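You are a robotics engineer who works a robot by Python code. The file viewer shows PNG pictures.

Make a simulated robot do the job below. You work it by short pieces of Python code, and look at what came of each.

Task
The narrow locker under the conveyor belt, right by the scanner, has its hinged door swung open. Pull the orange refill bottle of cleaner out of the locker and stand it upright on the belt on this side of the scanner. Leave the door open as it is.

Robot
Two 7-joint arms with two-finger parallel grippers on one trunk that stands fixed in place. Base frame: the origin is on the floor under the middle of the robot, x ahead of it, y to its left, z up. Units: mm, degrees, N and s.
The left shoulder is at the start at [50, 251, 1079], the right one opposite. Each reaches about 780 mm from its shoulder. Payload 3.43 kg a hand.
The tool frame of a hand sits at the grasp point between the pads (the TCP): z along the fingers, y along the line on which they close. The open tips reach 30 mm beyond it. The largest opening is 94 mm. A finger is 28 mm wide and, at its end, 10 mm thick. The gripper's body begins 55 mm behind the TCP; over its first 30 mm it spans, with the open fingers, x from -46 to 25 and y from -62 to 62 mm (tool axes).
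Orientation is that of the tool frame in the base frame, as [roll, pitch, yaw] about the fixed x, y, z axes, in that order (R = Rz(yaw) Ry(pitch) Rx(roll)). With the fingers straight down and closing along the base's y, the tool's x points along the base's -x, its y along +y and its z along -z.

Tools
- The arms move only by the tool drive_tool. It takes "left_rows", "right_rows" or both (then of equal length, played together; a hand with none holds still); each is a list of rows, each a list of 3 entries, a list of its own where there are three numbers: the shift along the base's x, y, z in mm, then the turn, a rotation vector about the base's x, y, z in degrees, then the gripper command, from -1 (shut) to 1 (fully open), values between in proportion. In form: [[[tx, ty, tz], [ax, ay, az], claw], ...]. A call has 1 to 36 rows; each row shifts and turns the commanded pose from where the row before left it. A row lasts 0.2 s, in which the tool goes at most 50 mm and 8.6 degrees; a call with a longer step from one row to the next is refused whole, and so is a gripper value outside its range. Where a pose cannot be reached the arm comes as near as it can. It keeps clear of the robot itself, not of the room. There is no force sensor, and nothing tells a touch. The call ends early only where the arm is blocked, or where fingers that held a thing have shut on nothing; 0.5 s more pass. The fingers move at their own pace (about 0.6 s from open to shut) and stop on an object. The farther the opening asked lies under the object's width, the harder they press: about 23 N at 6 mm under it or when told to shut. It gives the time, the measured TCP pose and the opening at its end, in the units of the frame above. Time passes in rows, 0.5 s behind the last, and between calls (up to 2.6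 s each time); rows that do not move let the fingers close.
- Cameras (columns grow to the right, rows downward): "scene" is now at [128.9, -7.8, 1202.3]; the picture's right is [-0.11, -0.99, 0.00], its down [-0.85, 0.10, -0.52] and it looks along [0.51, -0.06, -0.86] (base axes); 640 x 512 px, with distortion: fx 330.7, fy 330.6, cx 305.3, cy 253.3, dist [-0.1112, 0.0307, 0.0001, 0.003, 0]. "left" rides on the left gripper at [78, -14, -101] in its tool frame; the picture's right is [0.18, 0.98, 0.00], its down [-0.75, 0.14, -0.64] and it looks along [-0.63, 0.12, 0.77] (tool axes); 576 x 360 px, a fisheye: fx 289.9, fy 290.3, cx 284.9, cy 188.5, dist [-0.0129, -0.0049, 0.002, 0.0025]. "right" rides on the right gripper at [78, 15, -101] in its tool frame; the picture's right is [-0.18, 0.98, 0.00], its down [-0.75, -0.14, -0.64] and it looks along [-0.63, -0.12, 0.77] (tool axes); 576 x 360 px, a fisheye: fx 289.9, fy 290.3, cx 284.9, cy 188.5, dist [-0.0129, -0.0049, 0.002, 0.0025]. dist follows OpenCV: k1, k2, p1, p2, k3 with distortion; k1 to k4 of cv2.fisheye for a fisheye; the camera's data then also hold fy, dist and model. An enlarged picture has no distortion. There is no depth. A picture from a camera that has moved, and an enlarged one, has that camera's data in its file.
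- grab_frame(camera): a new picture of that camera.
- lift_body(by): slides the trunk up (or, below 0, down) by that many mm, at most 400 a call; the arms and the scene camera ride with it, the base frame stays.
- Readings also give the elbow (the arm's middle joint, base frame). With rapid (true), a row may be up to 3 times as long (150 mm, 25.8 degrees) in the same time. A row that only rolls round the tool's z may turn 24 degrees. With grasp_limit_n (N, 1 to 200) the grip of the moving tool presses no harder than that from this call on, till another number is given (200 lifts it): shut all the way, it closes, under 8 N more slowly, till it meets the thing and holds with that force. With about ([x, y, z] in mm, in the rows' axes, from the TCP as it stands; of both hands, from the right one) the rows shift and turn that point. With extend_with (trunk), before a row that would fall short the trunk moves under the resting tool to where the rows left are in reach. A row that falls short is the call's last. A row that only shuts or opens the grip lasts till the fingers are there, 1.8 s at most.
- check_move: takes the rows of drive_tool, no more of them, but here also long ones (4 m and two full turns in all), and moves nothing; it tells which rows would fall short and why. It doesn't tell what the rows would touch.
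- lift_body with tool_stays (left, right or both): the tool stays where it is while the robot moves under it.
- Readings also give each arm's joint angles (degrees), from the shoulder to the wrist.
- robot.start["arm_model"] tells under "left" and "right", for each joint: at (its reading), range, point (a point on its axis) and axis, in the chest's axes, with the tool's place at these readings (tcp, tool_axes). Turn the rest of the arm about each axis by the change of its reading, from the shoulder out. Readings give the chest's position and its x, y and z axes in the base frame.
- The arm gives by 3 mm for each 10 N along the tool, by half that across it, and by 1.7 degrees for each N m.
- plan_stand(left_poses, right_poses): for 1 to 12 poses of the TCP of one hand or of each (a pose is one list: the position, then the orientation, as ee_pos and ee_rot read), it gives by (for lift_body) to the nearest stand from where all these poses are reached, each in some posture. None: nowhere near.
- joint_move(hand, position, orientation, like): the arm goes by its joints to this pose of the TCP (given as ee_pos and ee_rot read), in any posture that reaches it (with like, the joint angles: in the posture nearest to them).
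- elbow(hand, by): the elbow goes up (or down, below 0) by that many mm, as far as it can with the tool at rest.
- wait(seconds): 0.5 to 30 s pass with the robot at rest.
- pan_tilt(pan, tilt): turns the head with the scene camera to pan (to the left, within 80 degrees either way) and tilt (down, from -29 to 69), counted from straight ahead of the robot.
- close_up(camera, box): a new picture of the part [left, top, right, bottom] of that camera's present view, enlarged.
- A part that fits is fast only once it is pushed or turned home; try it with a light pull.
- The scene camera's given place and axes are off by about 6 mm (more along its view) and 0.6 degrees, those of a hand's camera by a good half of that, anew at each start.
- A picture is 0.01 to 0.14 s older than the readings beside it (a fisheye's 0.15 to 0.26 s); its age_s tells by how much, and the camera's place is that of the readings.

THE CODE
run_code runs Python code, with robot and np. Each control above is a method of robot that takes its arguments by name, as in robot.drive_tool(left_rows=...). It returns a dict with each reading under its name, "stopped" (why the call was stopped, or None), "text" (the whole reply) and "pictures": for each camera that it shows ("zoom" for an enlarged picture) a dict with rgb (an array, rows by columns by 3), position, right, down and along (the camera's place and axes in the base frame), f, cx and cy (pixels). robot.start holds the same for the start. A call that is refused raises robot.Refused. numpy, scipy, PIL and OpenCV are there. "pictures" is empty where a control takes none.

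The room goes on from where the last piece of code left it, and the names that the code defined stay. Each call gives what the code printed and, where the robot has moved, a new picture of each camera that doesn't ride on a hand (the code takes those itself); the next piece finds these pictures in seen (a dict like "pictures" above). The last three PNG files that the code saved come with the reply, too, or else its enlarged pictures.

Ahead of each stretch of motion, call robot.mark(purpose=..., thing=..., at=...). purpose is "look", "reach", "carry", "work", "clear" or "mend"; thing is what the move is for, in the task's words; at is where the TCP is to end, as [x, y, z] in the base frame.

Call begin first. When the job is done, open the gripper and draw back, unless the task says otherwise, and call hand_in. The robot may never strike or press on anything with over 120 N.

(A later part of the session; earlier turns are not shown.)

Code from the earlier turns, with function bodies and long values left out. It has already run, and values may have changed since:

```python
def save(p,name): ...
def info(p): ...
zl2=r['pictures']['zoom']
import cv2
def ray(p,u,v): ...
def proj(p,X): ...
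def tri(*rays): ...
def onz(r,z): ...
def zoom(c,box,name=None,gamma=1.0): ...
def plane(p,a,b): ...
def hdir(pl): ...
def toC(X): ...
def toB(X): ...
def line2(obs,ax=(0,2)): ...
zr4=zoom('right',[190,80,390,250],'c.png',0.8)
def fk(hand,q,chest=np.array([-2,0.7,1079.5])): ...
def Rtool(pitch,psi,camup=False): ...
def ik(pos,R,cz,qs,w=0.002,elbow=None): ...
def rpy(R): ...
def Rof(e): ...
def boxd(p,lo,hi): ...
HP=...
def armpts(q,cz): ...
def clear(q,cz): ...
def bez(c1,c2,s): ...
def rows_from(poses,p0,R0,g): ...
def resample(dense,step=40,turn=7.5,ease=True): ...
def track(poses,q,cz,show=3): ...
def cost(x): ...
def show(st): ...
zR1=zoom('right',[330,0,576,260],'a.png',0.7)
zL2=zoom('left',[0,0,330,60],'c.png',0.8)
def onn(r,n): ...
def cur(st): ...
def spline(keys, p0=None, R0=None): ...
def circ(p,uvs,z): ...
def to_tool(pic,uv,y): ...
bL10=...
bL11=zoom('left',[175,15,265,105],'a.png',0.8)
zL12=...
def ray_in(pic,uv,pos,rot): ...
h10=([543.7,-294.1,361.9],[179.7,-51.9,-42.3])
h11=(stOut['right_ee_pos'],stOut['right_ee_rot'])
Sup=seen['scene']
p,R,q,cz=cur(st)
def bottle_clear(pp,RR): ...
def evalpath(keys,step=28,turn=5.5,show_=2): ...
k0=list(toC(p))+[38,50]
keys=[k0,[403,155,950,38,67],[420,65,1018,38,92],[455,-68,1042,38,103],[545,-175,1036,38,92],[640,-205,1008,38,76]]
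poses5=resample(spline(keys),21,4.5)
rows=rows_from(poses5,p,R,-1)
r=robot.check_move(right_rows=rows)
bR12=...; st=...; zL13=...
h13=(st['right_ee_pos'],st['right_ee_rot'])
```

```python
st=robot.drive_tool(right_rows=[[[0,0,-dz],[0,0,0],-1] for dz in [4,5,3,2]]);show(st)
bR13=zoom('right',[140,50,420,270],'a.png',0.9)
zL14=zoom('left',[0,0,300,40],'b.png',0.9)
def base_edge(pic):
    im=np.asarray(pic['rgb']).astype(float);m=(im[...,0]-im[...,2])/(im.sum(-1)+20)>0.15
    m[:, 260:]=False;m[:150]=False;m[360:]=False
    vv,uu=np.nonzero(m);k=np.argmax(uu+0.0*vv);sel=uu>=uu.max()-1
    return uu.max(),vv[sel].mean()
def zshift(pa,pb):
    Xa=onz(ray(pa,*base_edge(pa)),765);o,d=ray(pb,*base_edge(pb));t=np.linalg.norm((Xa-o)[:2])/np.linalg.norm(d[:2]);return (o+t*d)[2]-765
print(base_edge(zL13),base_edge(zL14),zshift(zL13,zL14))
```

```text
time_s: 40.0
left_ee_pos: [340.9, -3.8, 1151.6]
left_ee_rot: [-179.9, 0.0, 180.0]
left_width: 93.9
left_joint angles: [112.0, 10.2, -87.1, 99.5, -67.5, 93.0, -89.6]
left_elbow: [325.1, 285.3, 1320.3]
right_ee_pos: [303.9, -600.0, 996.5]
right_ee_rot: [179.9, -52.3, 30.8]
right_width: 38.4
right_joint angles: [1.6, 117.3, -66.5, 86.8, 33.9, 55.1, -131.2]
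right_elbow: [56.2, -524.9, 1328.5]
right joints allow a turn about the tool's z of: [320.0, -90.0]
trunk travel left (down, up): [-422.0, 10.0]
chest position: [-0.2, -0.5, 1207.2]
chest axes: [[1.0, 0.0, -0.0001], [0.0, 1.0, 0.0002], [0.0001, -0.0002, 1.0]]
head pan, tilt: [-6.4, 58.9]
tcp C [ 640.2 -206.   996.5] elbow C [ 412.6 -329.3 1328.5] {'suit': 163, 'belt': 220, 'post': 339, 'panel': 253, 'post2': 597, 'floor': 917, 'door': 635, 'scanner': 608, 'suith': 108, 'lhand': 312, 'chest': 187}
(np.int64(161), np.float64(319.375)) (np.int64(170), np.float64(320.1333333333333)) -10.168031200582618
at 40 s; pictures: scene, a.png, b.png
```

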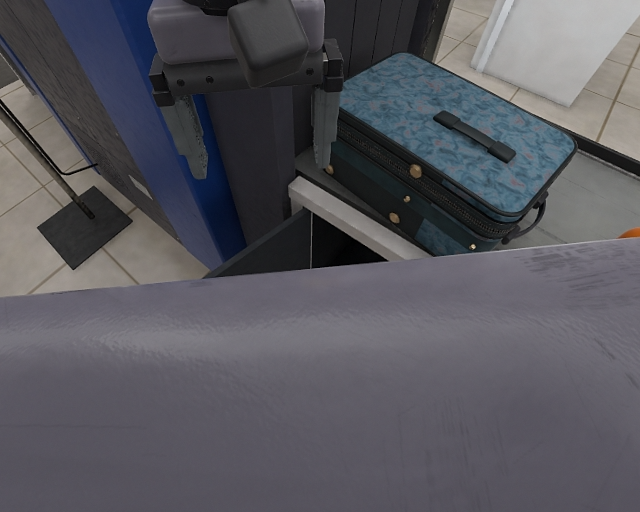

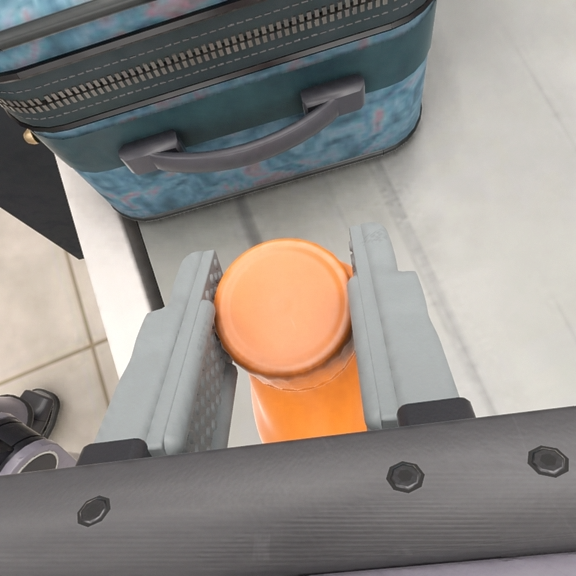

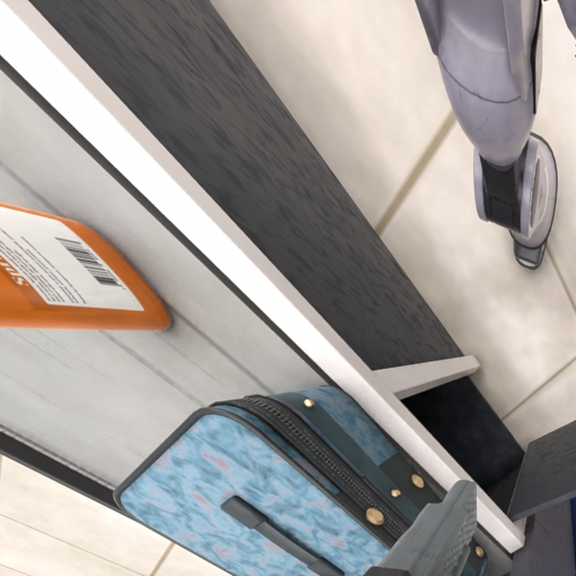

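```python
p,R,q,cz=cur(st)
d=-R[:,2]*115+np.array([0,0,10])
rows=[[[0,0,0],[0,0,0],1]]+[[(d*w).tolist(),[0,0,0],1] for w in [.12,.24,.28,.24,.12]]
r=robot.check_move(right_rows=rows);print(r['text'])
if r['text'].startswith('every'):
    robot.mark(purpose='clear',thing='orange refill bottle of cleaner',at=(p+d).round(1).tolist())
    st=robot.drive_tool(right_rows=rows);show(st)
    R14=robot.grab_frame(camera='right')['pictures']['right'];save(R14,'a.png')
    zL15=zoom('left',[0,0,300,40],'b.png',0.9)
    zL16=zoom('left',[0,0,400,100],'c.png',0.9)
    print(base_edge(zL14),base_edge(zL15))
    print('door free top corner: start',toC(onz(ray(zl2,537,340),700)),'now',toC(onz(ray(zL16,532,390),700)))
```

```text
every row is in reach
time_s: 43.0
left_ee_pos: [340.9, -3.6, 1151.6]
left_ee_rot: [-179.9, 0.0, 180.0]
left_width: 93.9
left_joint angles: [112.0, 10.2, -87.0, 99.4, -67.5, 93.0, -89.6]
left_elbow: [321.1, 283.6, 1316.5]
right_ee_pos: [229.1, -645.1, 1074.2]
right_ee_rot: [179.6, -52.2, 31.1]
right_width: 94.1
right_joint angles: [6.7, 126.3, -81.1, 80.0, 34.8, 74.2, -130.7]
right_elbow: [36.3, -503.6, 1366.1]
right joints allow a turn about the tool's z of: [320.0, -90.0]
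trunk travel left (down, up): [-422.0, 10.0]
chest position: [-0.6, -0.1, 1206.1]
chest axes: [[1.0, 0.0, -0.0001], [0.0, 1.0, 0.0001], [0.0001, -0.0001, 1.0]]
head pan, tilt: [-6.4, 58.9]
tcp C [ 619.7 -290.9 1074.2] elbow C [ 383.5 -328.4 1366.1] {'suit': 262, 'belt': 296, 'post': 448, 'panel': 329, 'post2': 710, 'floor': 1015, 'door': 742, 'scanner': 627, 'suith': 211, 'lhand': 308, 'chest': 176}
(np.int64(170), np.float64(320.1333333333333)) (np.int64(170), np.float64(320.0))
door free top corner: start [172.3 430.6 700. ] now [174.7 441.9 700. ]
at 43 s; pictures: scene, a.png, b.png, c.png
```

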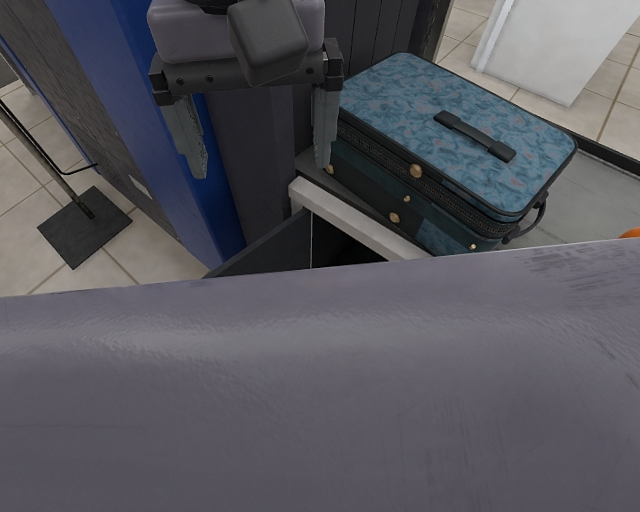

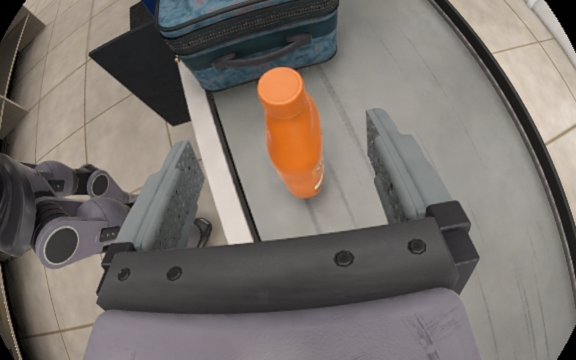

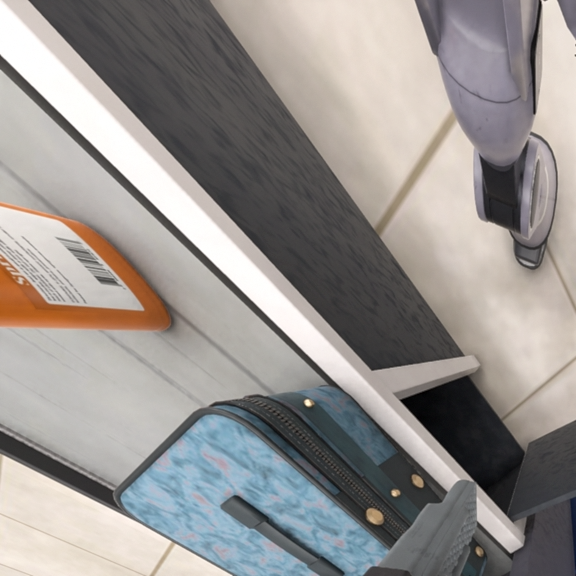

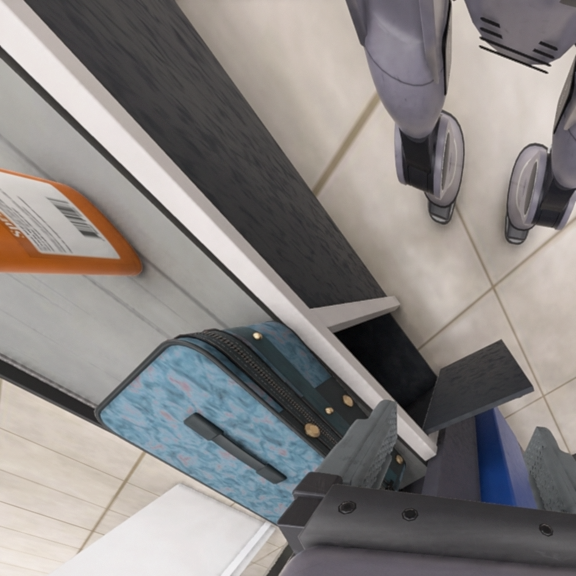

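```python
def match(pa,pb,uv,z,w=12):
    ga=cv2.cvtColor(np.asarray(pa['rgb']).astype(np.uint8),cv2.COLOR_RGB2GRAY);gb=cv2.cvtColor(np.asarray(pb['rgb']).astype(np.uint8),cv2.COLOR_RGB2GRAY)
    u,v=uv;m=cv2.matchTemplate(gb[v-w-10:v+w+10,u-w-10:u+w+10],ga[v-w:v+w,u-w:u+w],cv2.TM_CCOEFF_NORMED);l=cv2.minMaxLoc(m)[3]
    return toC(onz(ray(pb,u+l[0]-10,v+l[1]-10),z))-toC(onz(ray(pa,u,v),z))
Sn=robot.grab_frame(camera='scene')['pictures']['scene']
for uv,z in [((416,171),900),((505,153),965),((574,143),955)]:print('suitcase shift',match(Sup,Sn,uv,z))
print('suitcase corner',match(zL12,zL16,(98,412),955))
print('door bottom free corner',toC(onz(ray(zl2,483,257),95)),toC(onz(ray(zL16,501,340),95)))
```

```text
suitcase shift [0.1 0.  0. ]
suitcase shift [ 0.2 -0.2  0. ]
suitcase shift [ 0.5 -0.4  0. ]
suitcase corner [-3.1  4.4  0. ]
door bottom free corner [173.7 433.5  95. ] [174.9 432.1  95. ]
at 43 s; pictures: none, as the robot has not moved
```

Request:
hand_in()

```text
Handed in.
```

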